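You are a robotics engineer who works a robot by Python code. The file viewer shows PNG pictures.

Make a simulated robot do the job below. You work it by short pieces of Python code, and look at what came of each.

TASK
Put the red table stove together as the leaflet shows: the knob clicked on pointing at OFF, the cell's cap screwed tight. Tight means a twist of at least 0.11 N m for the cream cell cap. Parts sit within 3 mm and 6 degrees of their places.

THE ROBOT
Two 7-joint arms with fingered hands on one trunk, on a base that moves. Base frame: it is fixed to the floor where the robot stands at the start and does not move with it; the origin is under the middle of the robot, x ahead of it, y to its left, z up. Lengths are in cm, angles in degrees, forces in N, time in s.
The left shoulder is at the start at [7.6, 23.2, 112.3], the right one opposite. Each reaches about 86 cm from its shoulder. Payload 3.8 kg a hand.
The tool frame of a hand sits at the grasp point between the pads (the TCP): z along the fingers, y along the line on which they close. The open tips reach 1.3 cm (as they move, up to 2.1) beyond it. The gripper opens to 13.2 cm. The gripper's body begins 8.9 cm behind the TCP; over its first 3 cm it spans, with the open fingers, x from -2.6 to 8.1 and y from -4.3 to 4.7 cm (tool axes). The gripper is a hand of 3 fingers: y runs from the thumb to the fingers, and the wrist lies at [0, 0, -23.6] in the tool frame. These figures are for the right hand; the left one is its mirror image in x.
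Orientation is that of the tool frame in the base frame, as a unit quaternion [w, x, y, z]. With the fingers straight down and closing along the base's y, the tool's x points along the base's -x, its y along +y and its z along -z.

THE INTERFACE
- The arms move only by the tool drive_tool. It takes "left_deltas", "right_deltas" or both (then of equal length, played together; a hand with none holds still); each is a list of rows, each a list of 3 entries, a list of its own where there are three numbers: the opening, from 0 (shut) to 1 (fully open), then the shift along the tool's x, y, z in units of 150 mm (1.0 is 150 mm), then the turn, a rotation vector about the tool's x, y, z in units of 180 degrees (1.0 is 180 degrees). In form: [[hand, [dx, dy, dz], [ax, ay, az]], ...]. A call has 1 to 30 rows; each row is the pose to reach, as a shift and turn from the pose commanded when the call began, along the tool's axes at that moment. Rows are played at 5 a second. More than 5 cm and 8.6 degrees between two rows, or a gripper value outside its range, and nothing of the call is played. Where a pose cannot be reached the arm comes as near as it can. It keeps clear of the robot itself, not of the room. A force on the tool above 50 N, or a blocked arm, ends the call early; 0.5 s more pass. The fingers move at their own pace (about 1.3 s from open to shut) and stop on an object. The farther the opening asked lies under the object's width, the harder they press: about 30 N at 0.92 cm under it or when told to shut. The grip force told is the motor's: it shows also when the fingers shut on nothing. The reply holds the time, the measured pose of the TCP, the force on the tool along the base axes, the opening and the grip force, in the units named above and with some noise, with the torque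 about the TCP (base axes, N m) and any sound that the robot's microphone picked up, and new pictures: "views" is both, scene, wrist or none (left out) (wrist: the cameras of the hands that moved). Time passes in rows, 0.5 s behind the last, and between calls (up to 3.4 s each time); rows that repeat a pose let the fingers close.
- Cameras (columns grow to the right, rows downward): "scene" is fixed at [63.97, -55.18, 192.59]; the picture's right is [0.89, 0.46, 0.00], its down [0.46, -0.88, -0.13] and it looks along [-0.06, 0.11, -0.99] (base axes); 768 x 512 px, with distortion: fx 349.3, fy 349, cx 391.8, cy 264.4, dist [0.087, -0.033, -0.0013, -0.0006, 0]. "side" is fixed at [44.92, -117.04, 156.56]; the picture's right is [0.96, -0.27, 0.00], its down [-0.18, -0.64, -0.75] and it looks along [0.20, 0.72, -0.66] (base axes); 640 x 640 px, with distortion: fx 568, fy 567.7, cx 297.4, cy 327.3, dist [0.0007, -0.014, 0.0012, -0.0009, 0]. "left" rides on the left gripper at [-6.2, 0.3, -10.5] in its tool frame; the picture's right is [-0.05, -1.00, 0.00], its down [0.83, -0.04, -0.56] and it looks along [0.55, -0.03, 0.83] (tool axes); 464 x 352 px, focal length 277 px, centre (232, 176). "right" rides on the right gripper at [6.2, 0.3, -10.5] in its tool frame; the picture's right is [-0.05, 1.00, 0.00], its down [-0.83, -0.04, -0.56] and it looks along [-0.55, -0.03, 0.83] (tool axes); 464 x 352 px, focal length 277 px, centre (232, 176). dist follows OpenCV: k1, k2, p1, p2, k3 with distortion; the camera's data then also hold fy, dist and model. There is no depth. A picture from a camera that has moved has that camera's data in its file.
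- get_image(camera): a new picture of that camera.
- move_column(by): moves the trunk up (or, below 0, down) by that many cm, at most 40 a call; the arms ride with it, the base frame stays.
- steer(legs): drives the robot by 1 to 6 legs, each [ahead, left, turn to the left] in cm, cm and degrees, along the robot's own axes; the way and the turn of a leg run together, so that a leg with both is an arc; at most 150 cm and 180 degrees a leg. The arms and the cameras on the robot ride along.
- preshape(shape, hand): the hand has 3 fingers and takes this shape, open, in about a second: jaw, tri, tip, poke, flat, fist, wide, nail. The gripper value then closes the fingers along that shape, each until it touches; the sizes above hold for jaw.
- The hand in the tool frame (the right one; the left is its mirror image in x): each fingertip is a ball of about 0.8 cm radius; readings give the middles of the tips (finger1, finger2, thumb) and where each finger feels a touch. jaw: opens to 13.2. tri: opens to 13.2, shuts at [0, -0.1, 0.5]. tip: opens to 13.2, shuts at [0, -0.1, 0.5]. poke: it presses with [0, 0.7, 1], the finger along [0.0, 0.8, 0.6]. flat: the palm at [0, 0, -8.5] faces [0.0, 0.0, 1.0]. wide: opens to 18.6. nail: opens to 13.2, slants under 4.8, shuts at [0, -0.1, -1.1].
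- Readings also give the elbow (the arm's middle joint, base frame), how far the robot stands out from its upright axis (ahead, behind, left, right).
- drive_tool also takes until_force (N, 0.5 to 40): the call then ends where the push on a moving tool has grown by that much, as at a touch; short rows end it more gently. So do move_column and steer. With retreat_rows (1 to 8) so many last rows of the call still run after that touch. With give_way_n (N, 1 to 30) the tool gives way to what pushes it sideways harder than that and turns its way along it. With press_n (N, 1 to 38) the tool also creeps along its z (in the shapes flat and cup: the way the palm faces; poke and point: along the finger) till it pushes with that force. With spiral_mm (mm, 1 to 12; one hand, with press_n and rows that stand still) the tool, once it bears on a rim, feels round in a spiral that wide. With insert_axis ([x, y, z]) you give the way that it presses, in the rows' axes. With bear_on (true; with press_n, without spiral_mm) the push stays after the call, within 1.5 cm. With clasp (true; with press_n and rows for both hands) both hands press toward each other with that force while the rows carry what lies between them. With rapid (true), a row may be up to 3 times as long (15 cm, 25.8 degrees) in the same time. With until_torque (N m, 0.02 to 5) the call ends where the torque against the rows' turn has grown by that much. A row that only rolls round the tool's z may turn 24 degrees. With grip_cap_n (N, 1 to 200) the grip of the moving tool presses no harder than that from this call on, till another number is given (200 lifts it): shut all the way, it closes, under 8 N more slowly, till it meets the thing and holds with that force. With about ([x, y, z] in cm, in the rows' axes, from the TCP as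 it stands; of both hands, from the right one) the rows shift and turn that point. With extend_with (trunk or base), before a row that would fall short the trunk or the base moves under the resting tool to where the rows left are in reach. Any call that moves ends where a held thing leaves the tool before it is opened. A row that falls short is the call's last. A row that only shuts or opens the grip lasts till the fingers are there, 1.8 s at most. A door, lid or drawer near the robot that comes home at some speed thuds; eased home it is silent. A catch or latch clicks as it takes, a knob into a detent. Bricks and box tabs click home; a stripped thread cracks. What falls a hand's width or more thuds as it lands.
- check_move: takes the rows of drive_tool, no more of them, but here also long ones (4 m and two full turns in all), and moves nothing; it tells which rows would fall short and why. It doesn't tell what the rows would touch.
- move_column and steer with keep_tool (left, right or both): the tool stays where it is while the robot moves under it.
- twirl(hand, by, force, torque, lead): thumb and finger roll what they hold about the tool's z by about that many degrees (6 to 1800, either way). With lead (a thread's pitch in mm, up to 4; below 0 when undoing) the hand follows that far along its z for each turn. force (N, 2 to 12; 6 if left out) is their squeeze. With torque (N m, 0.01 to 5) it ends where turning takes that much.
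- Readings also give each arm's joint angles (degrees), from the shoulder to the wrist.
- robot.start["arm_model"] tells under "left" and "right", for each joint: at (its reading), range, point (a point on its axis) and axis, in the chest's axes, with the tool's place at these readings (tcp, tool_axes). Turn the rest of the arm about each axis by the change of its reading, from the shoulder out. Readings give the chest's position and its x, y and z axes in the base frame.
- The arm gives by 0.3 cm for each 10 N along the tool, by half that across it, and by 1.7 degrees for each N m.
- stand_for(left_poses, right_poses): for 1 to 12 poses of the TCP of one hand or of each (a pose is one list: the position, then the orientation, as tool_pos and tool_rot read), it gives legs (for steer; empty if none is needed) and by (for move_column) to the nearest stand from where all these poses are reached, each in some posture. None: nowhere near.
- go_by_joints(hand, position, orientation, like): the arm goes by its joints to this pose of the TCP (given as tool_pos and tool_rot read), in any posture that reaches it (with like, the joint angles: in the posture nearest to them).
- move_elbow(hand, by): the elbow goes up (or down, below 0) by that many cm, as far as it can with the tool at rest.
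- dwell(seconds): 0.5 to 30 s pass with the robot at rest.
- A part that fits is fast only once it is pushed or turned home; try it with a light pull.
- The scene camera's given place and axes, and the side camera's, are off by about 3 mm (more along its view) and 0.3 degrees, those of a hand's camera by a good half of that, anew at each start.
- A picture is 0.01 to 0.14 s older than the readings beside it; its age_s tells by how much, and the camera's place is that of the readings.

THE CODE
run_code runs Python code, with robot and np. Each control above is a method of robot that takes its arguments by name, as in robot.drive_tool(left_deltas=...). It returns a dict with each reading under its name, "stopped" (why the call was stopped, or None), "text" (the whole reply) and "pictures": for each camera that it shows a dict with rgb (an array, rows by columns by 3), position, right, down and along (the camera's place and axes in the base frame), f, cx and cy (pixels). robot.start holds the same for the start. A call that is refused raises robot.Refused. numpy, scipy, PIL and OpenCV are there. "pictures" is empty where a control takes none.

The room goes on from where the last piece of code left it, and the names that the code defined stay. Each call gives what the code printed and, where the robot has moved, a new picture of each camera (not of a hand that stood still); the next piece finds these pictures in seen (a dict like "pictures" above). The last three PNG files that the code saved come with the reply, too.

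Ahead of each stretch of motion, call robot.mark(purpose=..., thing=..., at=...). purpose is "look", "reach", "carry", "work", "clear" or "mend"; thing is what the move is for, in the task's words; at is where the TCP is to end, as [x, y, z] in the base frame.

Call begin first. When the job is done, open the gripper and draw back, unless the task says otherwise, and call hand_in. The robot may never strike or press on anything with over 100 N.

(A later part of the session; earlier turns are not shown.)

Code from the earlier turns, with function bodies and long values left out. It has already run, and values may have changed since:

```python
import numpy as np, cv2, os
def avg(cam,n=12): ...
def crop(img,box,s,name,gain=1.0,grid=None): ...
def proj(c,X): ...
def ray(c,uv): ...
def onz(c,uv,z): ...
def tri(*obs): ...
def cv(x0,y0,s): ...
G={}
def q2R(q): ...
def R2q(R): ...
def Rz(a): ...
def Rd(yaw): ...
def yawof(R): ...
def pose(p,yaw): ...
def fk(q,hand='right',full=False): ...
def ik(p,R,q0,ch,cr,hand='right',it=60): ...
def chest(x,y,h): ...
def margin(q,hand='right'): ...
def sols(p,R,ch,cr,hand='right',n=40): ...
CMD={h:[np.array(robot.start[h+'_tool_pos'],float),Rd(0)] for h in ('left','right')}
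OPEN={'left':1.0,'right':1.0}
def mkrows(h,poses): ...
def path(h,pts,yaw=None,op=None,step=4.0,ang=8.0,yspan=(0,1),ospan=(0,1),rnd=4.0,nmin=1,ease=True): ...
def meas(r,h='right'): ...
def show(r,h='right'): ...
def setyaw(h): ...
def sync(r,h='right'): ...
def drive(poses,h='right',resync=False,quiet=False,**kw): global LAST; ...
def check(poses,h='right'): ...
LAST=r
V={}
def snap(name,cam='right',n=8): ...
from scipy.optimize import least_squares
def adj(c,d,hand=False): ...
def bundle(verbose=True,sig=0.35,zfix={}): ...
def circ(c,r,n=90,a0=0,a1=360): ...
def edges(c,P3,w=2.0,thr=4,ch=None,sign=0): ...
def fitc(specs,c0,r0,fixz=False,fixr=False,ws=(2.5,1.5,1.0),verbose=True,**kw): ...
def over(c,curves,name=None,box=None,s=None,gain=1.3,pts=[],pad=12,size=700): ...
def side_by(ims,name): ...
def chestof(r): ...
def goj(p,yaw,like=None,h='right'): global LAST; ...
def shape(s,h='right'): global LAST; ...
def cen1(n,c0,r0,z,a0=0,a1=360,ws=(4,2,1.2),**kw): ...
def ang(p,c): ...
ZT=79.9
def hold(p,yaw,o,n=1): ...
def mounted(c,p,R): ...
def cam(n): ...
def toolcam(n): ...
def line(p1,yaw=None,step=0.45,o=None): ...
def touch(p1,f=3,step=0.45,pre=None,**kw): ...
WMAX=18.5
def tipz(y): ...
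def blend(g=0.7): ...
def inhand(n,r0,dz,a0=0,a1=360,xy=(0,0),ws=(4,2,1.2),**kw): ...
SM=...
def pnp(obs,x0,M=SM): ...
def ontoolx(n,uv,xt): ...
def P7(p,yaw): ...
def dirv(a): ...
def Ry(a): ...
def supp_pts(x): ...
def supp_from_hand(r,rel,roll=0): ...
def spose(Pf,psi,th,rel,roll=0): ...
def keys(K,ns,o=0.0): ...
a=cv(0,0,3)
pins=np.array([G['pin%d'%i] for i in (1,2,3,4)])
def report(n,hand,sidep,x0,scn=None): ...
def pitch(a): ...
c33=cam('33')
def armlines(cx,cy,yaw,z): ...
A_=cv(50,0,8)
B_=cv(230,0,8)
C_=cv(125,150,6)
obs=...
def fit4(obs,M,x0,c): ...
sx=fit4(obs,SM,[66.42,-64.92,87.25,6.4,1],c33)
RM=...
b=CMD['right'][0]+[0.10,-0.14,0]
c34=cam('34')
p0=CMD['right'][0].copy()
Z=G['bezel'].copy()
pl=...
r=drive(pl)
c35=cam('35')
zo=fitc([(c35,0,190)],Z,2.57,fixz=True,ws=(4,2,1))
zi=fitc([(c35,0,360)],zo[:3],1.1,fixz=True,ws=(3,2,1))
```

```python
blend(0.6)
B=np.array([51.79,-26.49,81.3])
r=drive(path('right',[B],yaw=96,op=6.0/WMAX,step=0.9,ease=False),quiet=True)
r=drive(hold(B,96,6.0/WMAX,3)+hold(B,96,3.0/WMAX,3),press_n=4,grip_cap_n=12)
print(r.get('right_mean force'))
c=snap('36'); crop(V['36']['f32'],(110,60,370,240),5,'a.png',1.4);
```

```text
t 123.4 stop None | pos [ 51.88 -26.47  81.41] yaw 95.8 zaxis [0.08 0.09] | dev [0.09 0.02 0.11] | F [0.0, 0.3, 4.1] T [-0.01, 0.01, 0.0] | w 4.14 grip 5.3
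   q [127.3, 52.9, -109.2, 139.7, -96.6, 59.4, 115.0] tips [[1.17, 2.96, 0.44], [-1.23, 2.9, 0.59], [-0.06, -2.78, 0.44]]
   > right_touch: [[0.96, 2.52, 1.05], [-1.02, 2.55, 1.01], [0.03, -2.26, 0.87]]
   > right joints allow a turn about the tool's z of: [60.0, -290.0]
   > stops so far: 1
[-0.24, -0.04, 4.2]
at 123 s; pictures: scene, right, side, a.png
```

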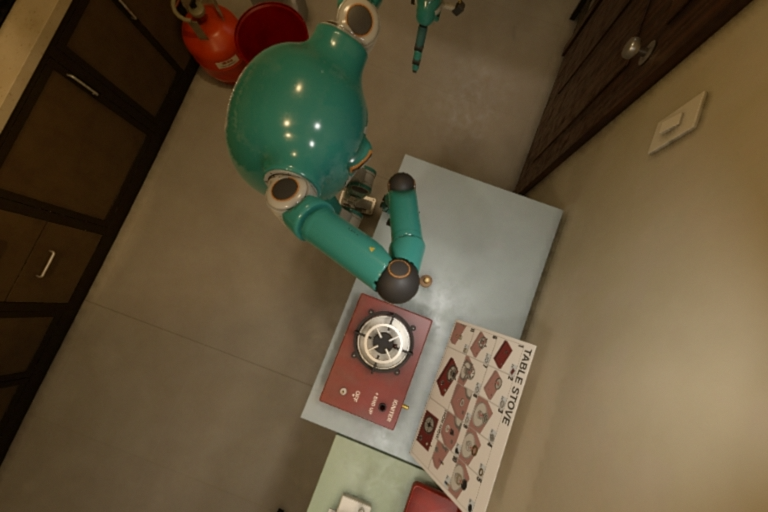

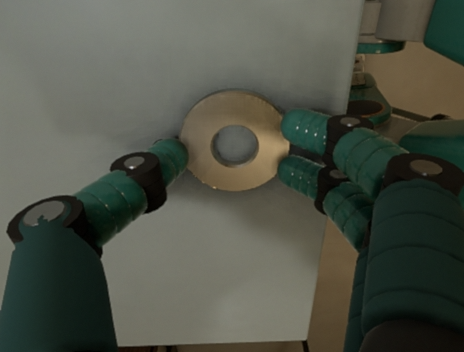

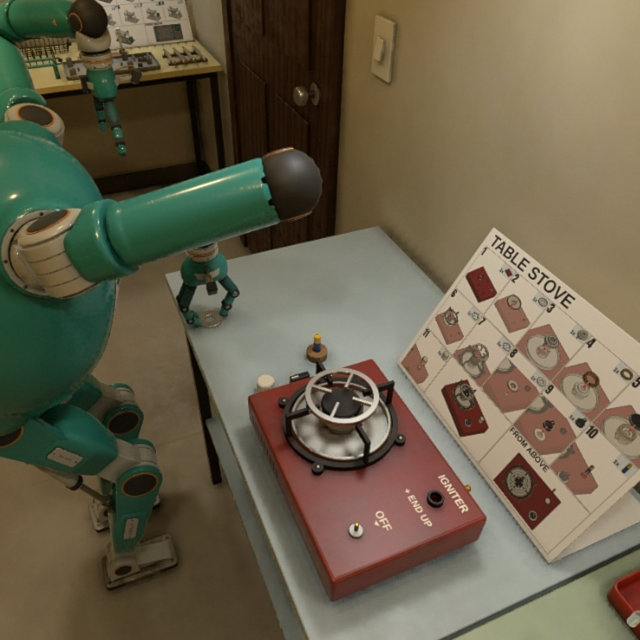

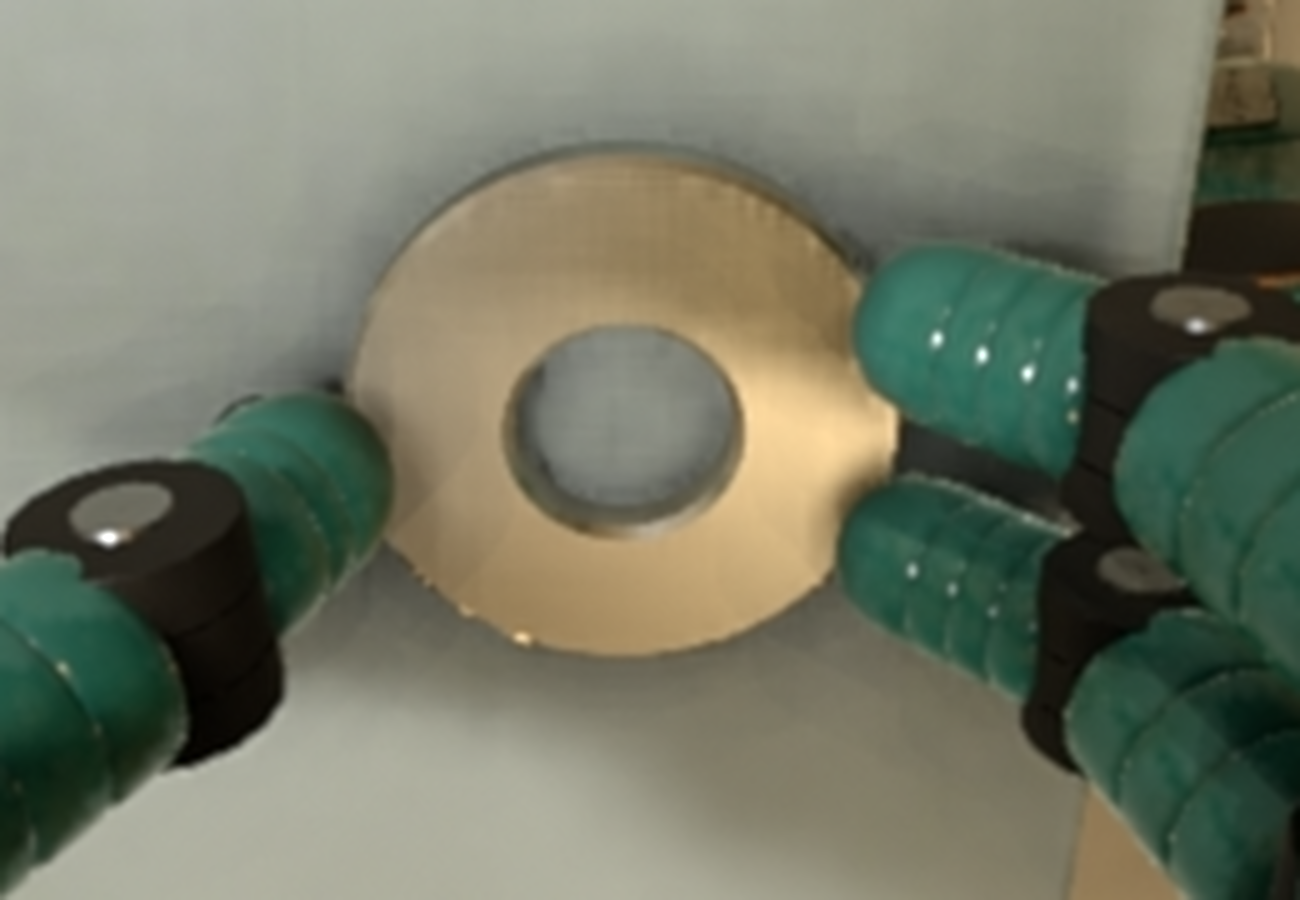

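```python
p,Rm=meas(LAST); CMD['right'][0]=np.array([51.79,-26.49,81.33])
zo=fitc([(cam('36'),0,360)],[51.78,-26.45,80.4],1.13,fixz=True,ws=(3,2,1))
robot.mark(purpose='mend',thing='knob bezel',at=[float(zo[0]),float(zo[1]),81.1])
B=np.array([zo[0]-0.05,zo[1]-0.02,81.4])
r=touch([B[0],B[1],80.5],7,step=0.15,pre=hold(B,96,6.3/WMAX,1))
c=snap('37')
```

```text
circle [ 51.7  -26.58  80.4    1.13] n 88 med 0.08
t 124.9 stop stopped in row 5 (right hand): the force on the tool changed by as much as was asked; the commanded pose now lies on the row's line, as far along as the tool got | pos [ 51.84 -26.58  81.46] yaw 95.8 zaxis [-0.08 -0.09] | dev [0.19 0.02 0.96] | F [-0.2, -0.9, 3.2] T [-0.03, 0.14, 0.03] | w 6.8 grip 0.0
   q [127.1, 53.0, -109.1, 139.9, -96.6, 59.6, 115.0] tips [[1.22, 4.29, 0.51], [-1.16, 4.35, 0.46], [0.06, -4.07, 0.43]]
   > right_touch: [[1.06, 4.35, 1.46], [-1.18, 4.58, 1.55], -]
   > right joints allow a turn about the tool's z of: [60.0, -290.0]
   > stops so far: 1
   > stopped in row 5 (right hand): the force on the tool changed by as much as was asked; the commanded pose now lies on the row's line, as far along as the tool got
at 125 s; pictures: scene, right, side
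```

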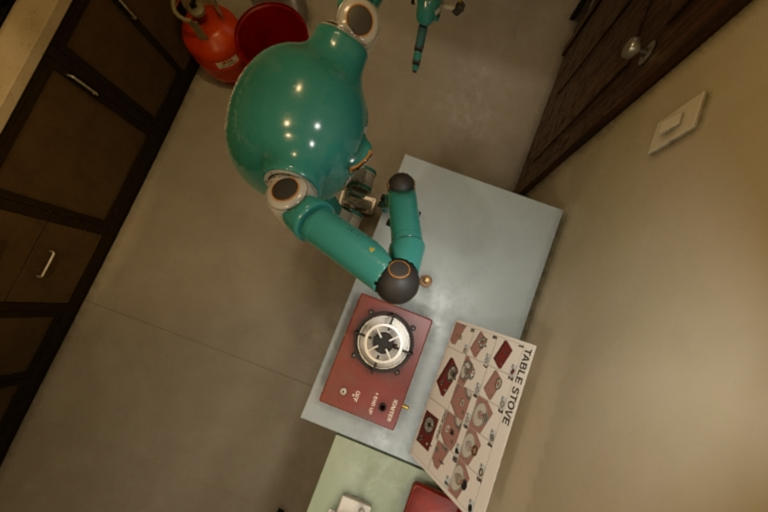

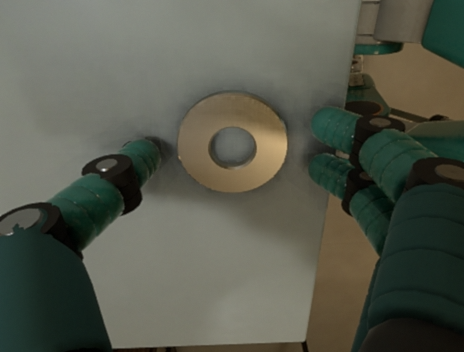

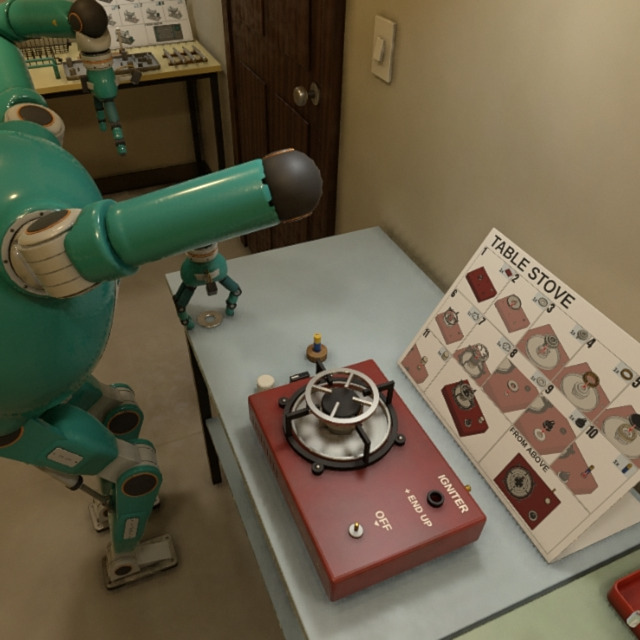

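```python
B=np.array([51.68,-26.6,82.8])
r=drive(path('right',[B],yaw=96,step=0.8,ease=False),quiet=True)
r=shape('nail')
r=drive(hold(B,96,5.7/13.2,1))
c=snap('38'); V['SD38']=avg('side',6)
crop(V['SD38']['f32'],(170,255,250,335),12,'a.png',1.6);
```

```text
t 126.6 stop None | pos [ 51.81 -26.49  82.67] yaw 95.9 zaxis [ 0.09 -0.08] | dev [ 0.13  0.11 -0.13] | F [-0.5, 0.5, 0.9] T [-0.01, 0.0, 0.01] | w 13.15 grip 0.0
   q [128.5, 54.0, -107.9, 140.4, -94.3, 60.3, 114.1] tips [[1.15, 7.28, 0.54], [-1.19, 7.39, 0.64], [0.02, -7.48, 0.48]]
   > stops so far: 1
t 128.7 stop None | pos [ 51.81 -26.49  82.67] yaw 95.9 zaxis [ 0. -0.] | dev [ 0.13  0.11 -0.13] | F [0.8, -0.3, 0.2] T [0.01, 0.02, -0.02] | w 5.68 grip 0.0
   q [128.5, 54.0, -107.9, 140.4, -94.3, 60.3, 114.1] tips [[1.21, 3.57, -0.53], [-1.12, 3.47, -0.51], [-0.07, -3.65, -0.47]]
   > right joints allow a turn about the tool's z of: [60.0, -280.0]
   > stops so far: 1
at 129 s; pictures: scene, right, side, a.png
```

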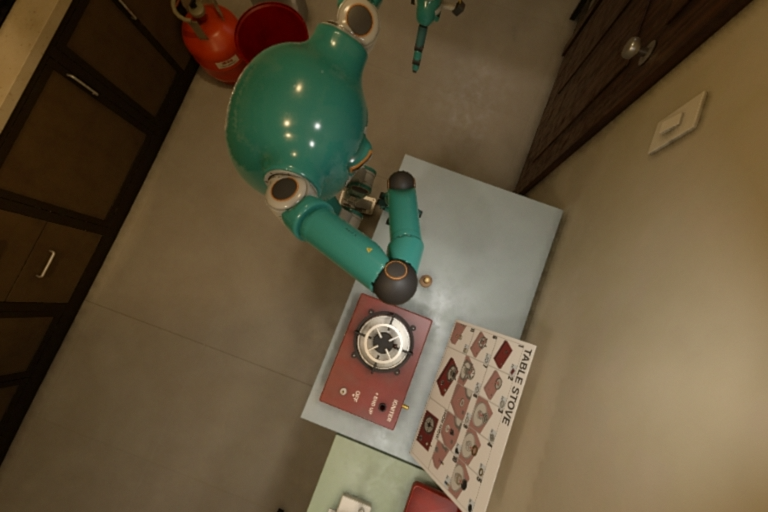

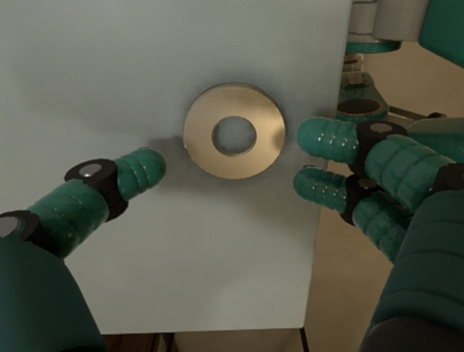

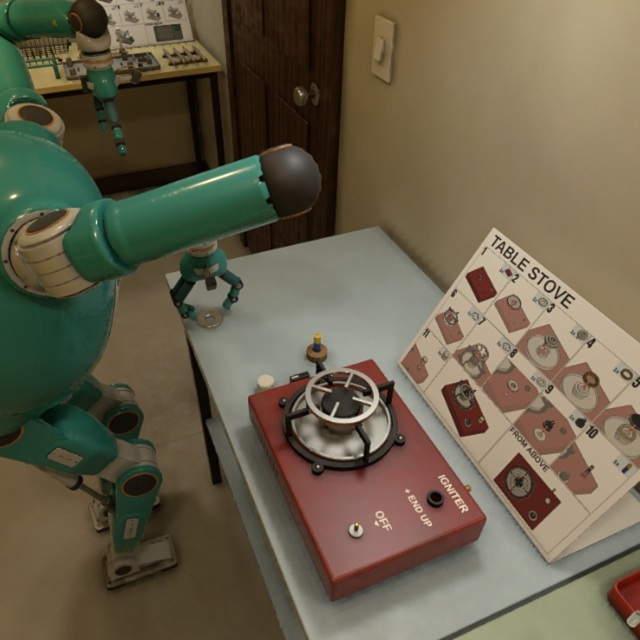

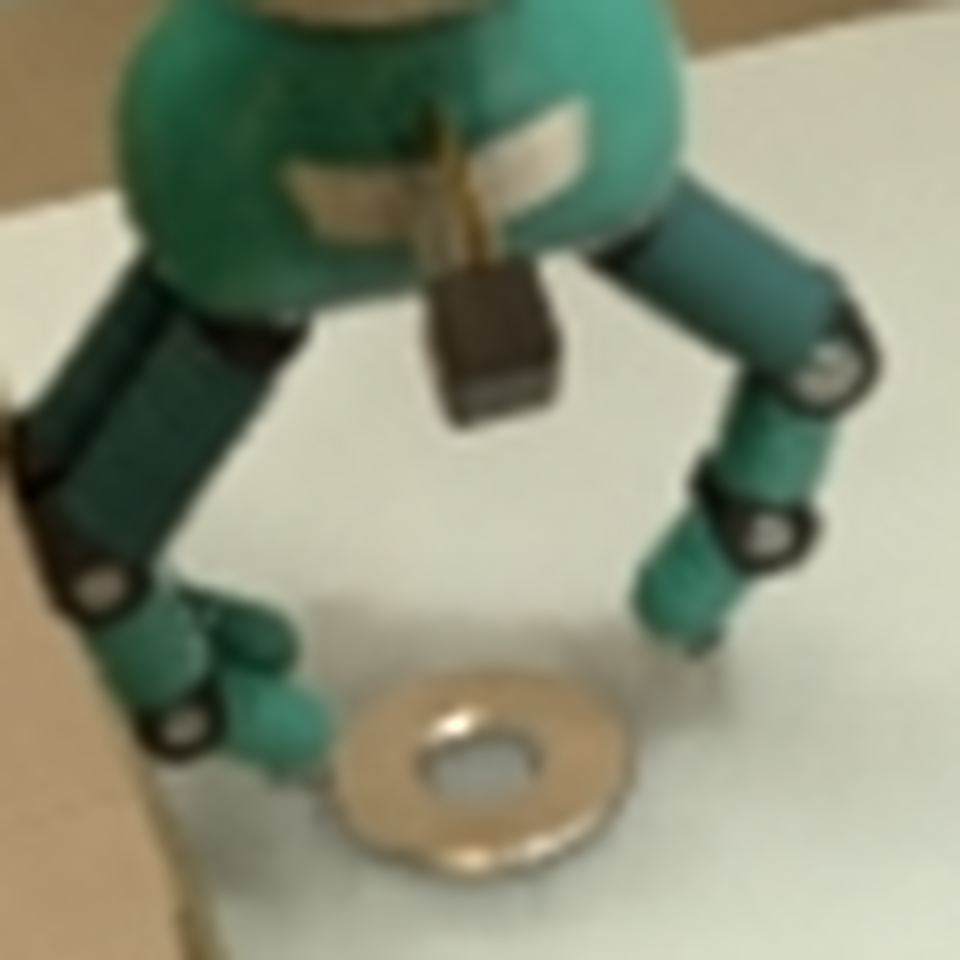

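```python
p,Rm=meas(LAST)
zo=fitc([(cam('38'),0,360)],[51.7,-26.58,80.42],1.13,fixz=True,ws=(3,2,1))
t=zo[:3]-0.05*Rm[:,1]; d=t-p
B=CMD['right'][0]+[d[0],d[1],0]; B[2]=80.75
r=drive(path('right',[B],yaw=96,op=5.35/13.2,step=0.8,ease=False),quiet=True)
r=drive(hold(B,96,5.35/13.2,6),press_n=4)
c=snap('39'); crop(V['39']['f32'],(110,60,370,240),5,'a.png',1.4);
```

```text
circle [ 51.64 -26.51  80.42   1.14] n 90 med 0.09
t 131.3 stop None | pos [ 51.77 -26.52  80.08] yaw 95.9 zaxis [ 0.09 -0.08] | dev [ 0.21  0.09 -0.67] | F [1.3, -1.1, 5.0] T [-0.02, -0.09, -0.02] | w 5.29 grip 0.1
   q [124.7, 51.9, -109.5, 139.5, -99.8, 59.9, 116.7] tips [[1.2, 3.5, -0.64], [-1.18, 3.44, -0.77], [-0.07, -3.56, -0.97]]
   > right_touch: [[1.11, 3.23, 0.15], [-1.17, 3.2, 0.04], [0.05, -3.34, 0.04]]
   > right joints allow a turn about the tool's z of: [60.0, -300.0]
   > stops so far: 1
at 131 s; pictures: scene, right, side, a.png
```

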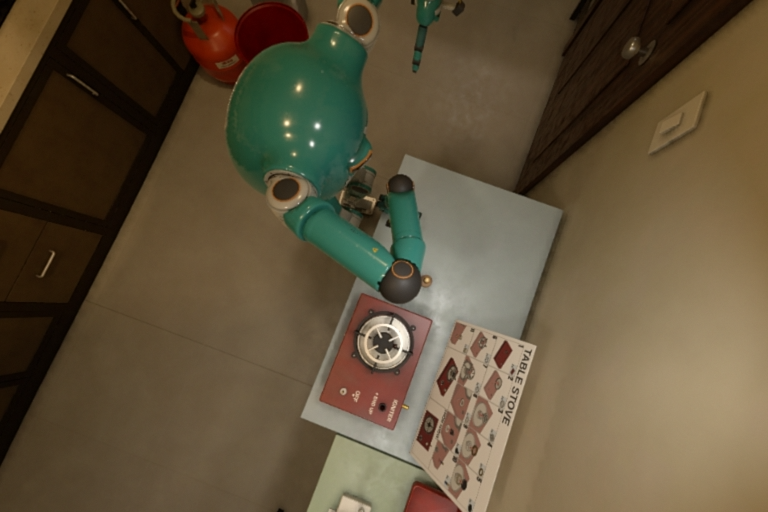

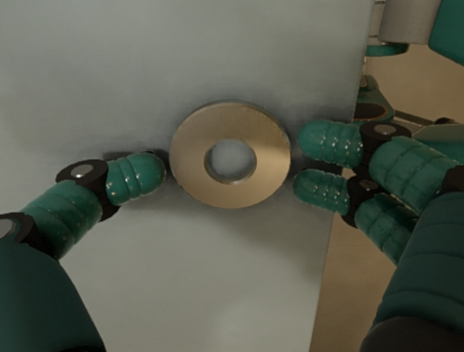

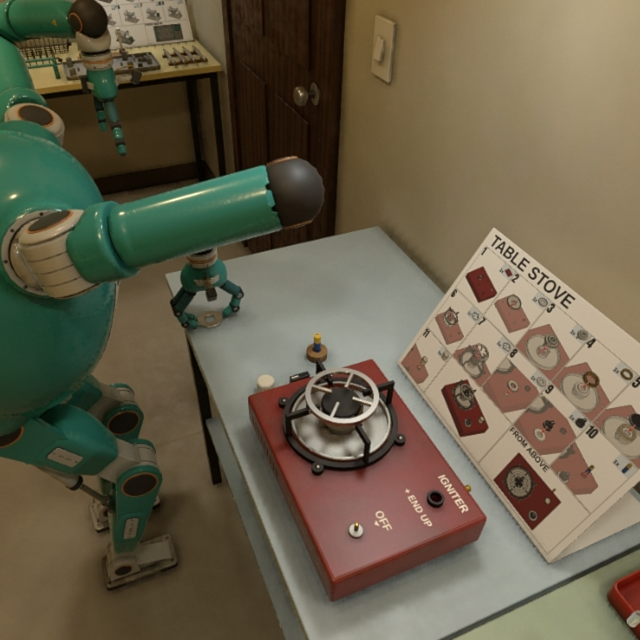

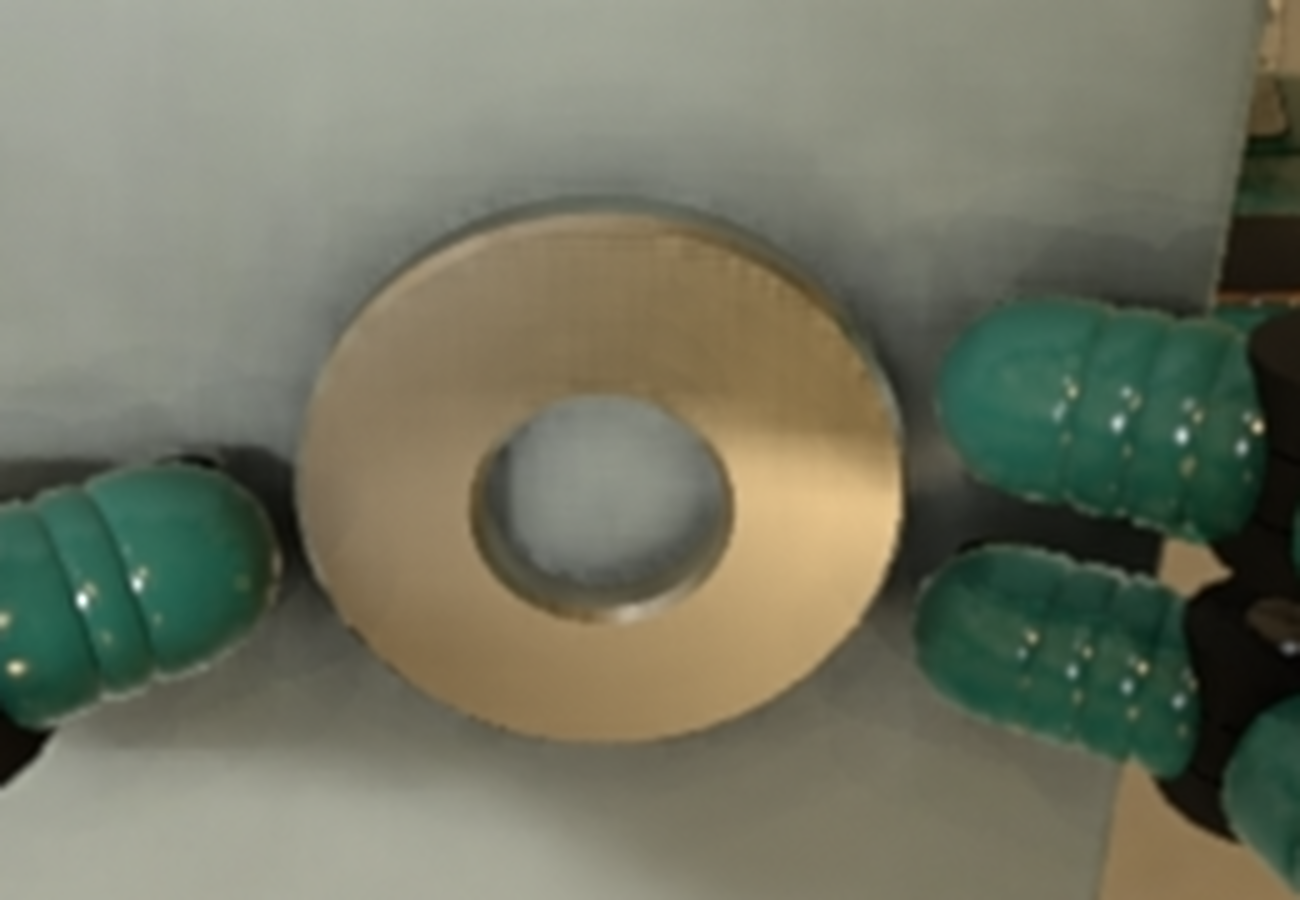

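```python
CMD['right'][0][2]=79.95; B=CMD['right'][0].copy()
r=drive(hold(B,96,0,3),press_n=5,grip_cap_n=6)
print(r.get('right_mean force'))
c=snap('40'); crop(V['40']['f32'],(110,60,370,240),5,'a.png',1.4); k=inhand('40',1.14,0.3,fixr=True)
```

```text
t 132.4 stop None | pos [ 51.68 -26.49  80.17] yaw 95.9 zaxis [ 0.09 -0.08] | dev [0.12 0.12 0.22] | F [-0.5, -0.2, 2.1] T [0.03, -0.03, 0.0] | w 4.44 grip 6.4
   q [124.6, 51.8, -109.5, 139.6, -100.1, 59.9, 116.8] tips [[1.21, 2.82, -1.1], [-1.21, 2.84, -1.07], [-0.13, -3.17, -1.09]]
   > right_touch: [[0.69, 2.45, -0.34], [-0.66, 2.44, -0.3], [-0.16, -2.66, -0.38]]
   > right joints allow a turn about the tool's z of: [60.0, -300.0]
   > stops so far: 1
[0.17, 0.08, 0.58]
circle [-0.01 -0.14  0.36  1.14] n 80 med 0.13
at 132 s; pictures: scene, right, side, a.png
```

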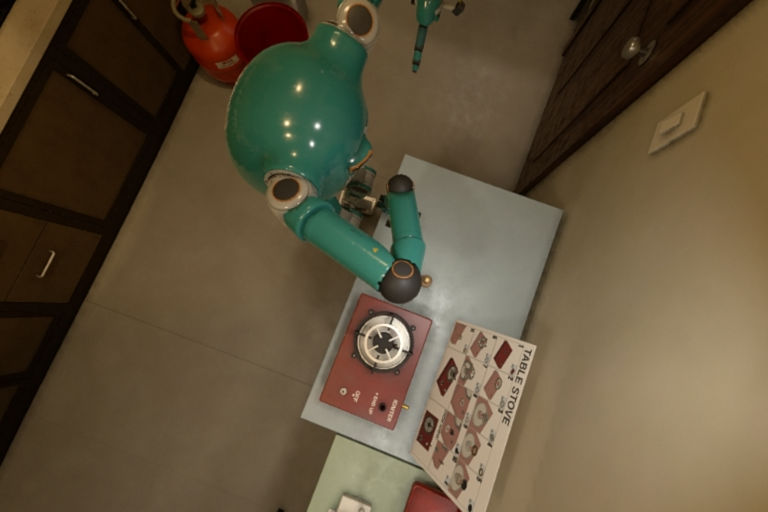

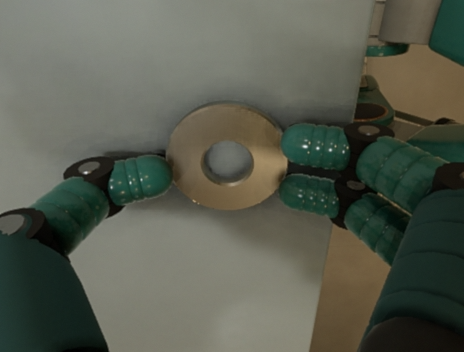

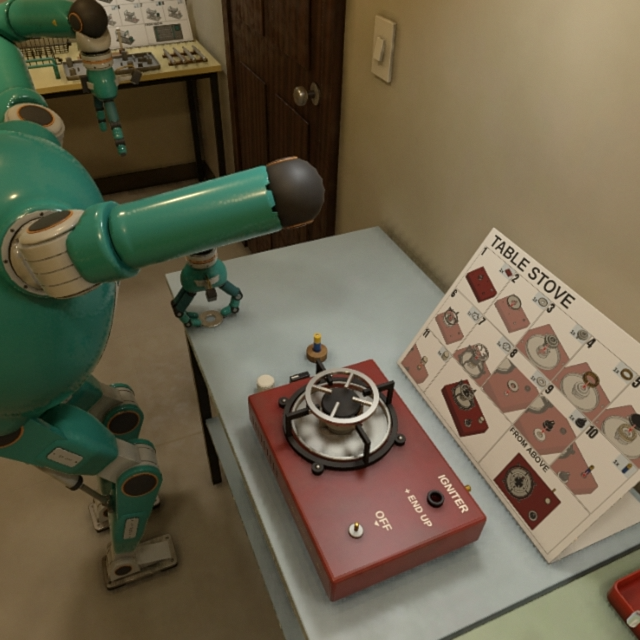

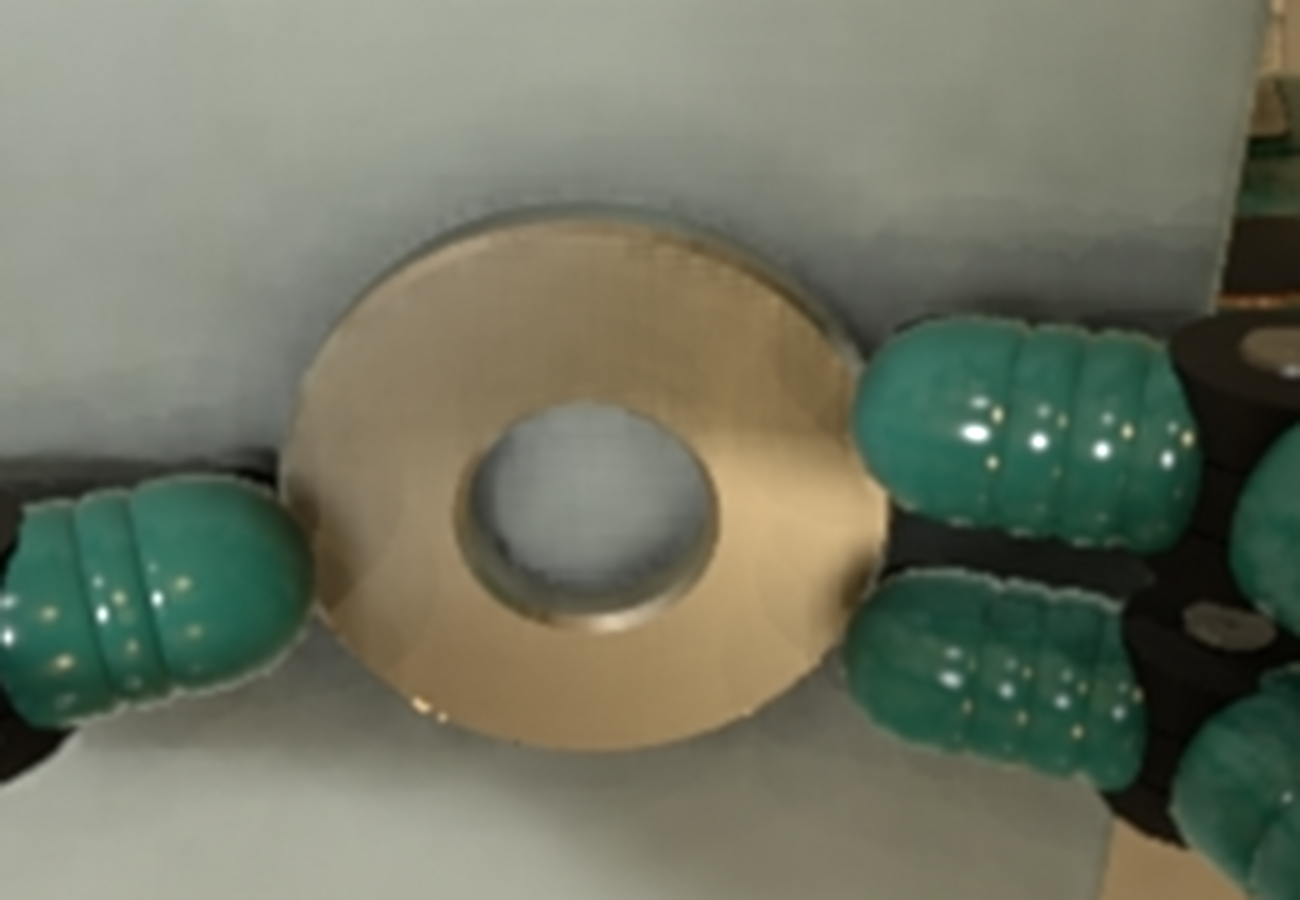

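```python
CMD['right'][0][2]=80.12; B=CMD['right'][0].copy()
r=drive(hold(B,96,4.8/13.2,6),press_n=4)
CMD['right'][0][2]=meas(r)[0][2]-0.12; B=CMD['right'][0].copy()
r=drive(hold(B,96,0,3),press_n=4,grip_cap_n=7)
print(r.get('right_mean force'))
c=snap('41'); crop(V['41']['f32'],(110,60,370,240),5,'a.png',1.4); k=inhand('41',1.14,0.7,fixr=True,ws=(6,3,1))
```

```text
t 134.1 stop None | pos [ 51.58 -26.61  79.94] yaw 95.9 zaxis [0.16 0.01] | dev [ 0.02  0.   -0.18] | F [-0.6, -0.6, 1.0] T [-0.01, 0.0, 0.0] | w 4.6 grip 0.0
   q [124.4, 51.7, -109.6, 139.5, -100.4, 59.9, 117.0] tips [[1.19, 2.93, -0.96], [-1.19, 2.97, -0.98], [0.05, -3.45, -0.99]]
   > right joints allow a turn about the tool's z of: [60.0, -300.0]
   > stops so far: 1
t 135.3 stop None | pos [ 51.61 -26.46  79.75] yaw 95.9 zaxis [ 0.09 -0.08] | dev [ 0.05  0.15 -0.07] | F [0.7, 0.3, 2.5] T [-0.01, -0.03, 0.0] | w 4.17 grip 4.6
   q [124.3, 51.7, -109.6, 139.4, -100.5, 59.9, 117.0] tips [[1.28, 2.75, -1.11], [-1.2, 2.75, -1.14], [0.05, -3.27, -1.24]]
   > right_touch: [[0.72, 2.43, -0.4], [-0.8, 2.36, -0.44], [-0.11, -2.54, -0.58]]
   > right joints allow a turn about the tool's z of: [60.0, -300.0]
   > stops so far: 1
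[-0.19, -0.51, 3.79]
circle [ 0.05 -0.1   0.48  1.14] n 86 med 0.17
at 135 s; pictures: scene, side, a.png
```

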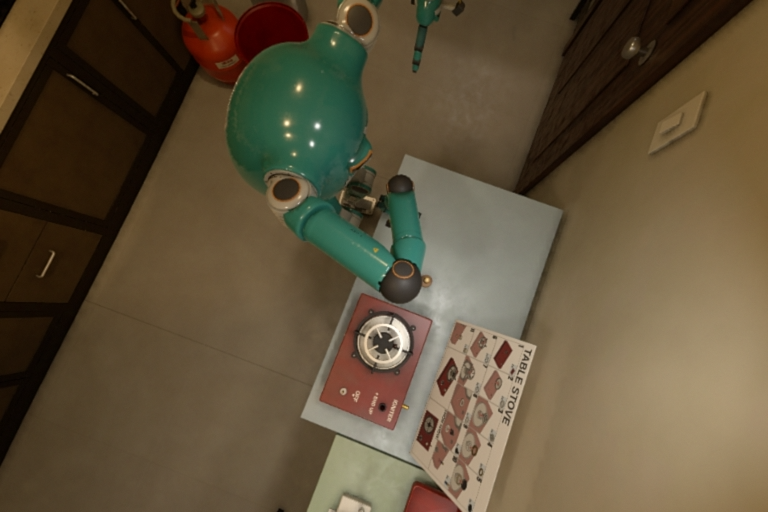

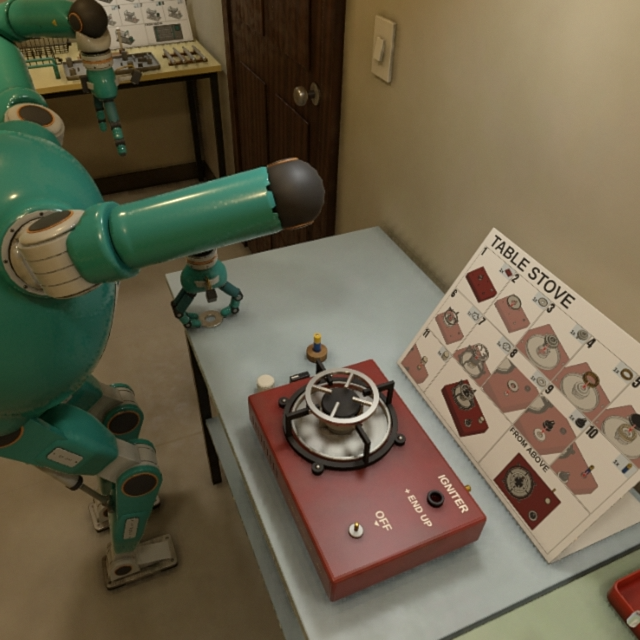

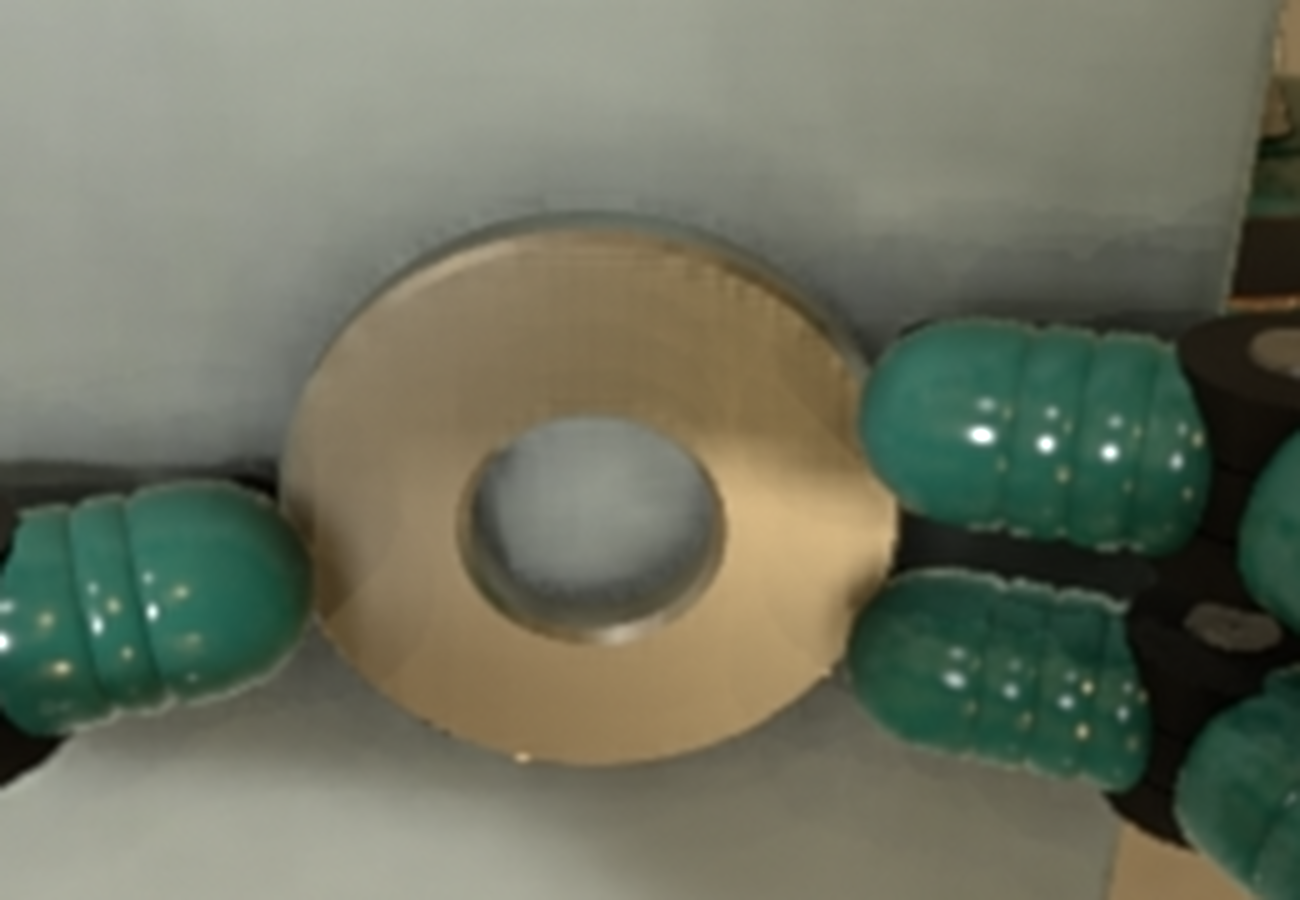

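```python
CMD['right'][0][2]=79.68; B=CMD['right'][0].copy()
robot.mark(purpose='carry',thing='knob bezel',at=[62.6,-82.4,87.1])
r=drive([(B+[0,0,z],Rd(96),0) for z in (0.5,1.2,2.0)])
c=snap('42'); crop(V['42']['f32'],(110,60,370,240),5,'a.png',1.4); k=inhand('42',1.14,0.5,fixr=True,ws=(6,3,1))
V['SD42']=avg('side',6); crop(V['SD42']['f32'],(170,265,250,345),12,'b.png',1.6);
```

```text
t 136.4 stop None | pos [ 51.68 -26.7   81.77] yaw 95.9 zaxis [ 0. -0.] | dev [ 0.12 -0.09  0.09] | F [-0.6, -0.2, 0.3] T [-0.02, 0.01, -0.02] | w 4.42 grip 6.5
   q [126.5, 53.6, -107.7, 140.5, -96.4, 60.8, 115.2] tips [[1.28, 2.75, -1.11], [-1.2, 2.83, -1.0], [-0.07, -3.14, -1.08]]
   > right_touch: [[0.63, 2.42, -0.31], [-0.67, 2.3, -0.3], [-0.31, -2.69, -0.34]]
   > right joints allow a turn about the tool's z of: [60.0, -290.0]
   > stops so far: 1
circle [ 0.37 -0.11 -0.26  1.14] n 65 med 0.21
at 136 s; pictures: scene, right, side, a.png, b.png
```

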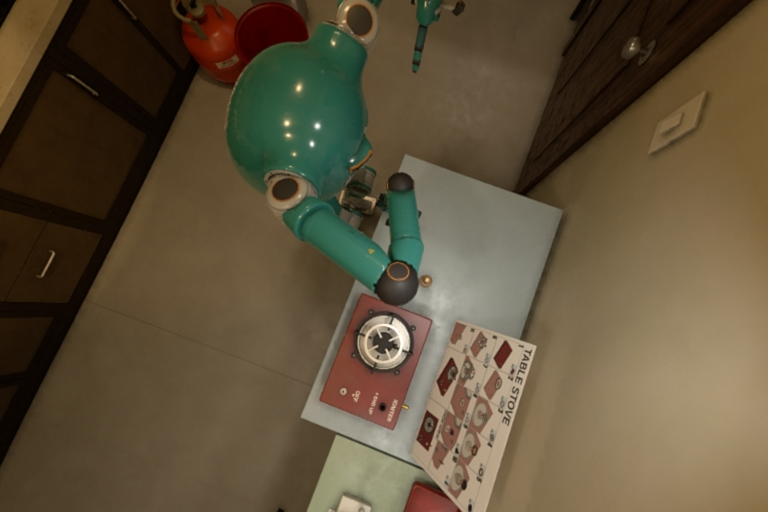

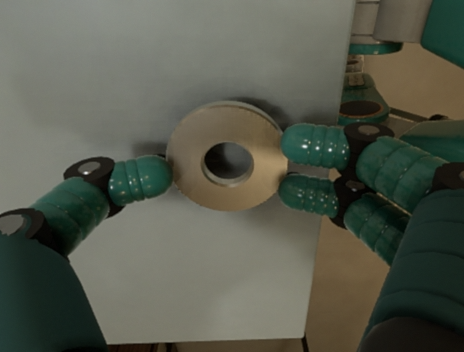

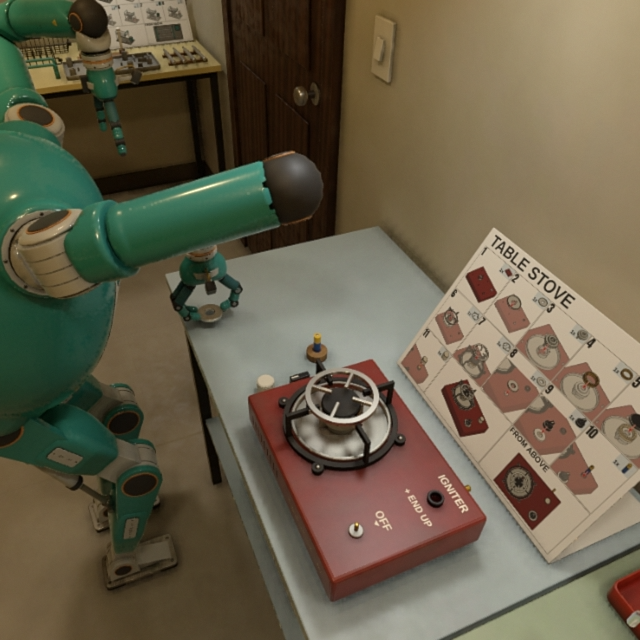

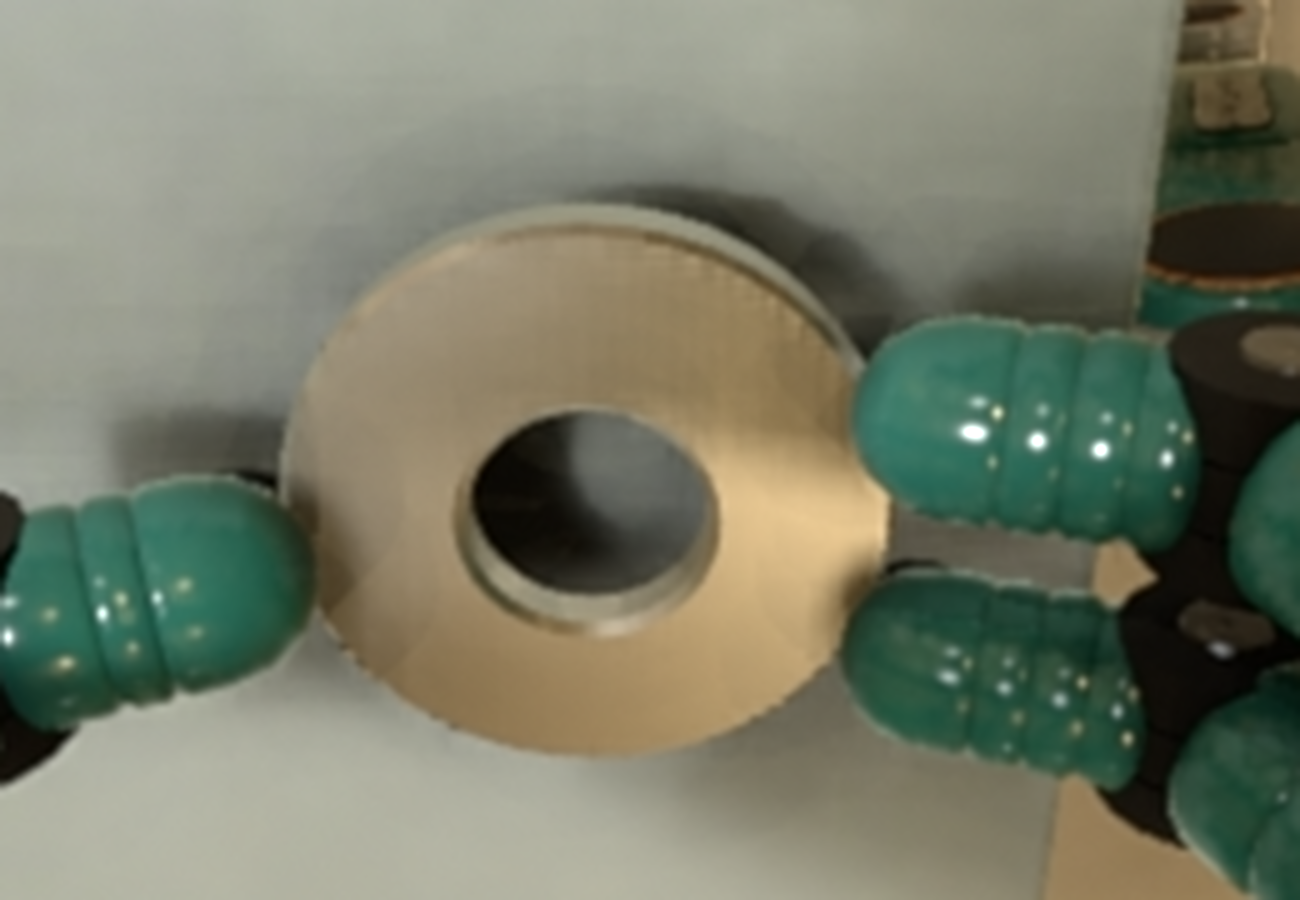

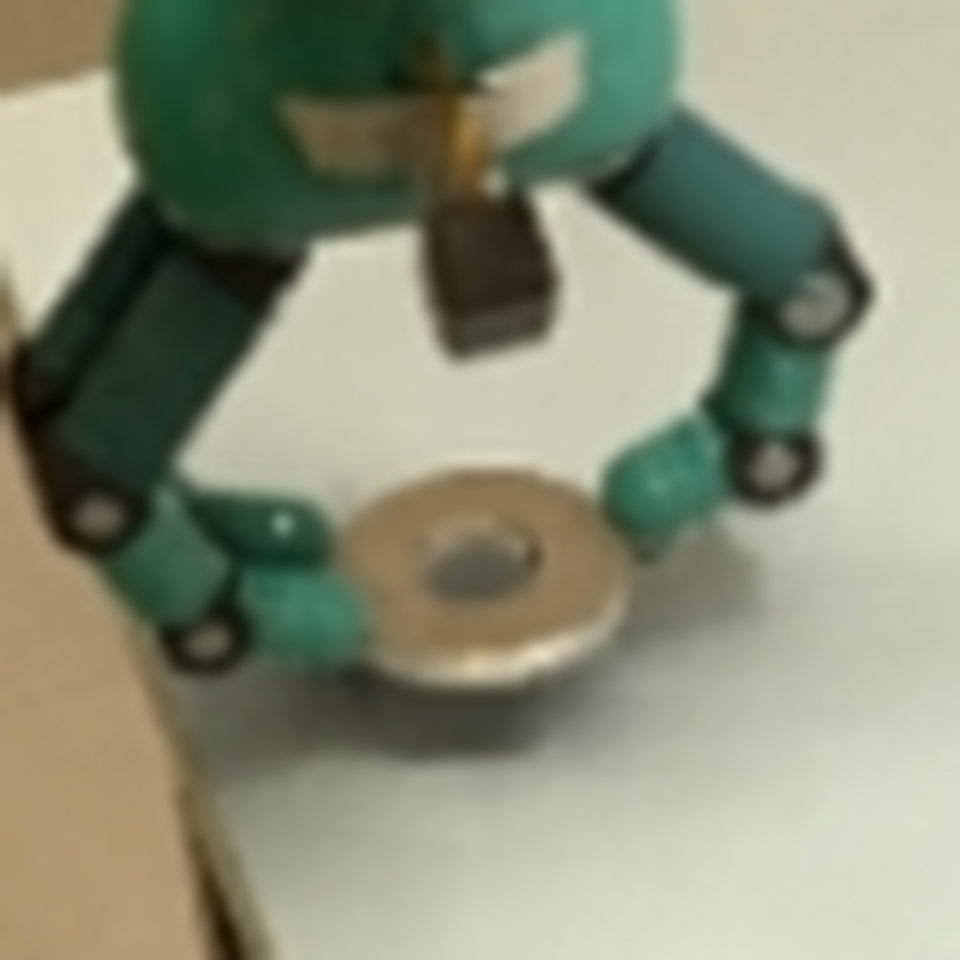

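```python
for n in ('35','38','39','40','41','42'):
    z=V[n]['r']['right_tool_pos'][2]; z0=80.42-z if n!='42' else 0.4
    print(n,z,end=' ')
    k=fitc([(toolcam(n),-60,60),(toolcam(n),120,240)],[0,-0.05,z0],2.54,fixr=True,ws=(3,1.5,1),verbose=False)
    kb=fitc([(toolcam(n),150,220)],[k[0],k[1],k[2]-0.55],2.6,fixr=True,fixz=True,ws=(2,1.5,1),verbose=False)
    print(k,'top',round(k[2]+z,2),kb)
tc=toolcam('42')
over(tc,[circ(k[:3],2.54),circ(k[:3]-[0,0,0.55],2.6),circ(k[:3],1.13),circ(k[:3]-[0,0,0.55],1.08)],'a.png',size=1200,gain=1.5,pts=[np.array(t)*[-1,1,-1] for t in V['42']['r']['right_touch']]);
```

```text
35 83.48 [-0.04 -0.01 -3.08  2.54] top 80.4 [-0.04 -0.01 -3.63  2.6 ]
38 82.67 [-0.01  0.17 -2.23  2.54] top 80.44 [-0.02  0.17 -2.78  2.6 ]
39 80.08 [-0.03  0.    0.28  2.54] top 80.36 [-0.04 -0.01 -0.27  2.6 ]
40 80.17 [-0.02 -0.13  0.38  2.54] top 80.55 [-0.03 -0.14 -0.17  2.6 ]
41 79.75 [-0.01 -0.09  0.56  2.54] top 80.31 [-0.02 -0.1   0.01  2.6 ]
42 81.77 [-0.06 -0.1   0.52  2.54] top 82.29 [-0.06 -0.12 -0.03  2.6 ]
at 136 s; pictures: a.png
```

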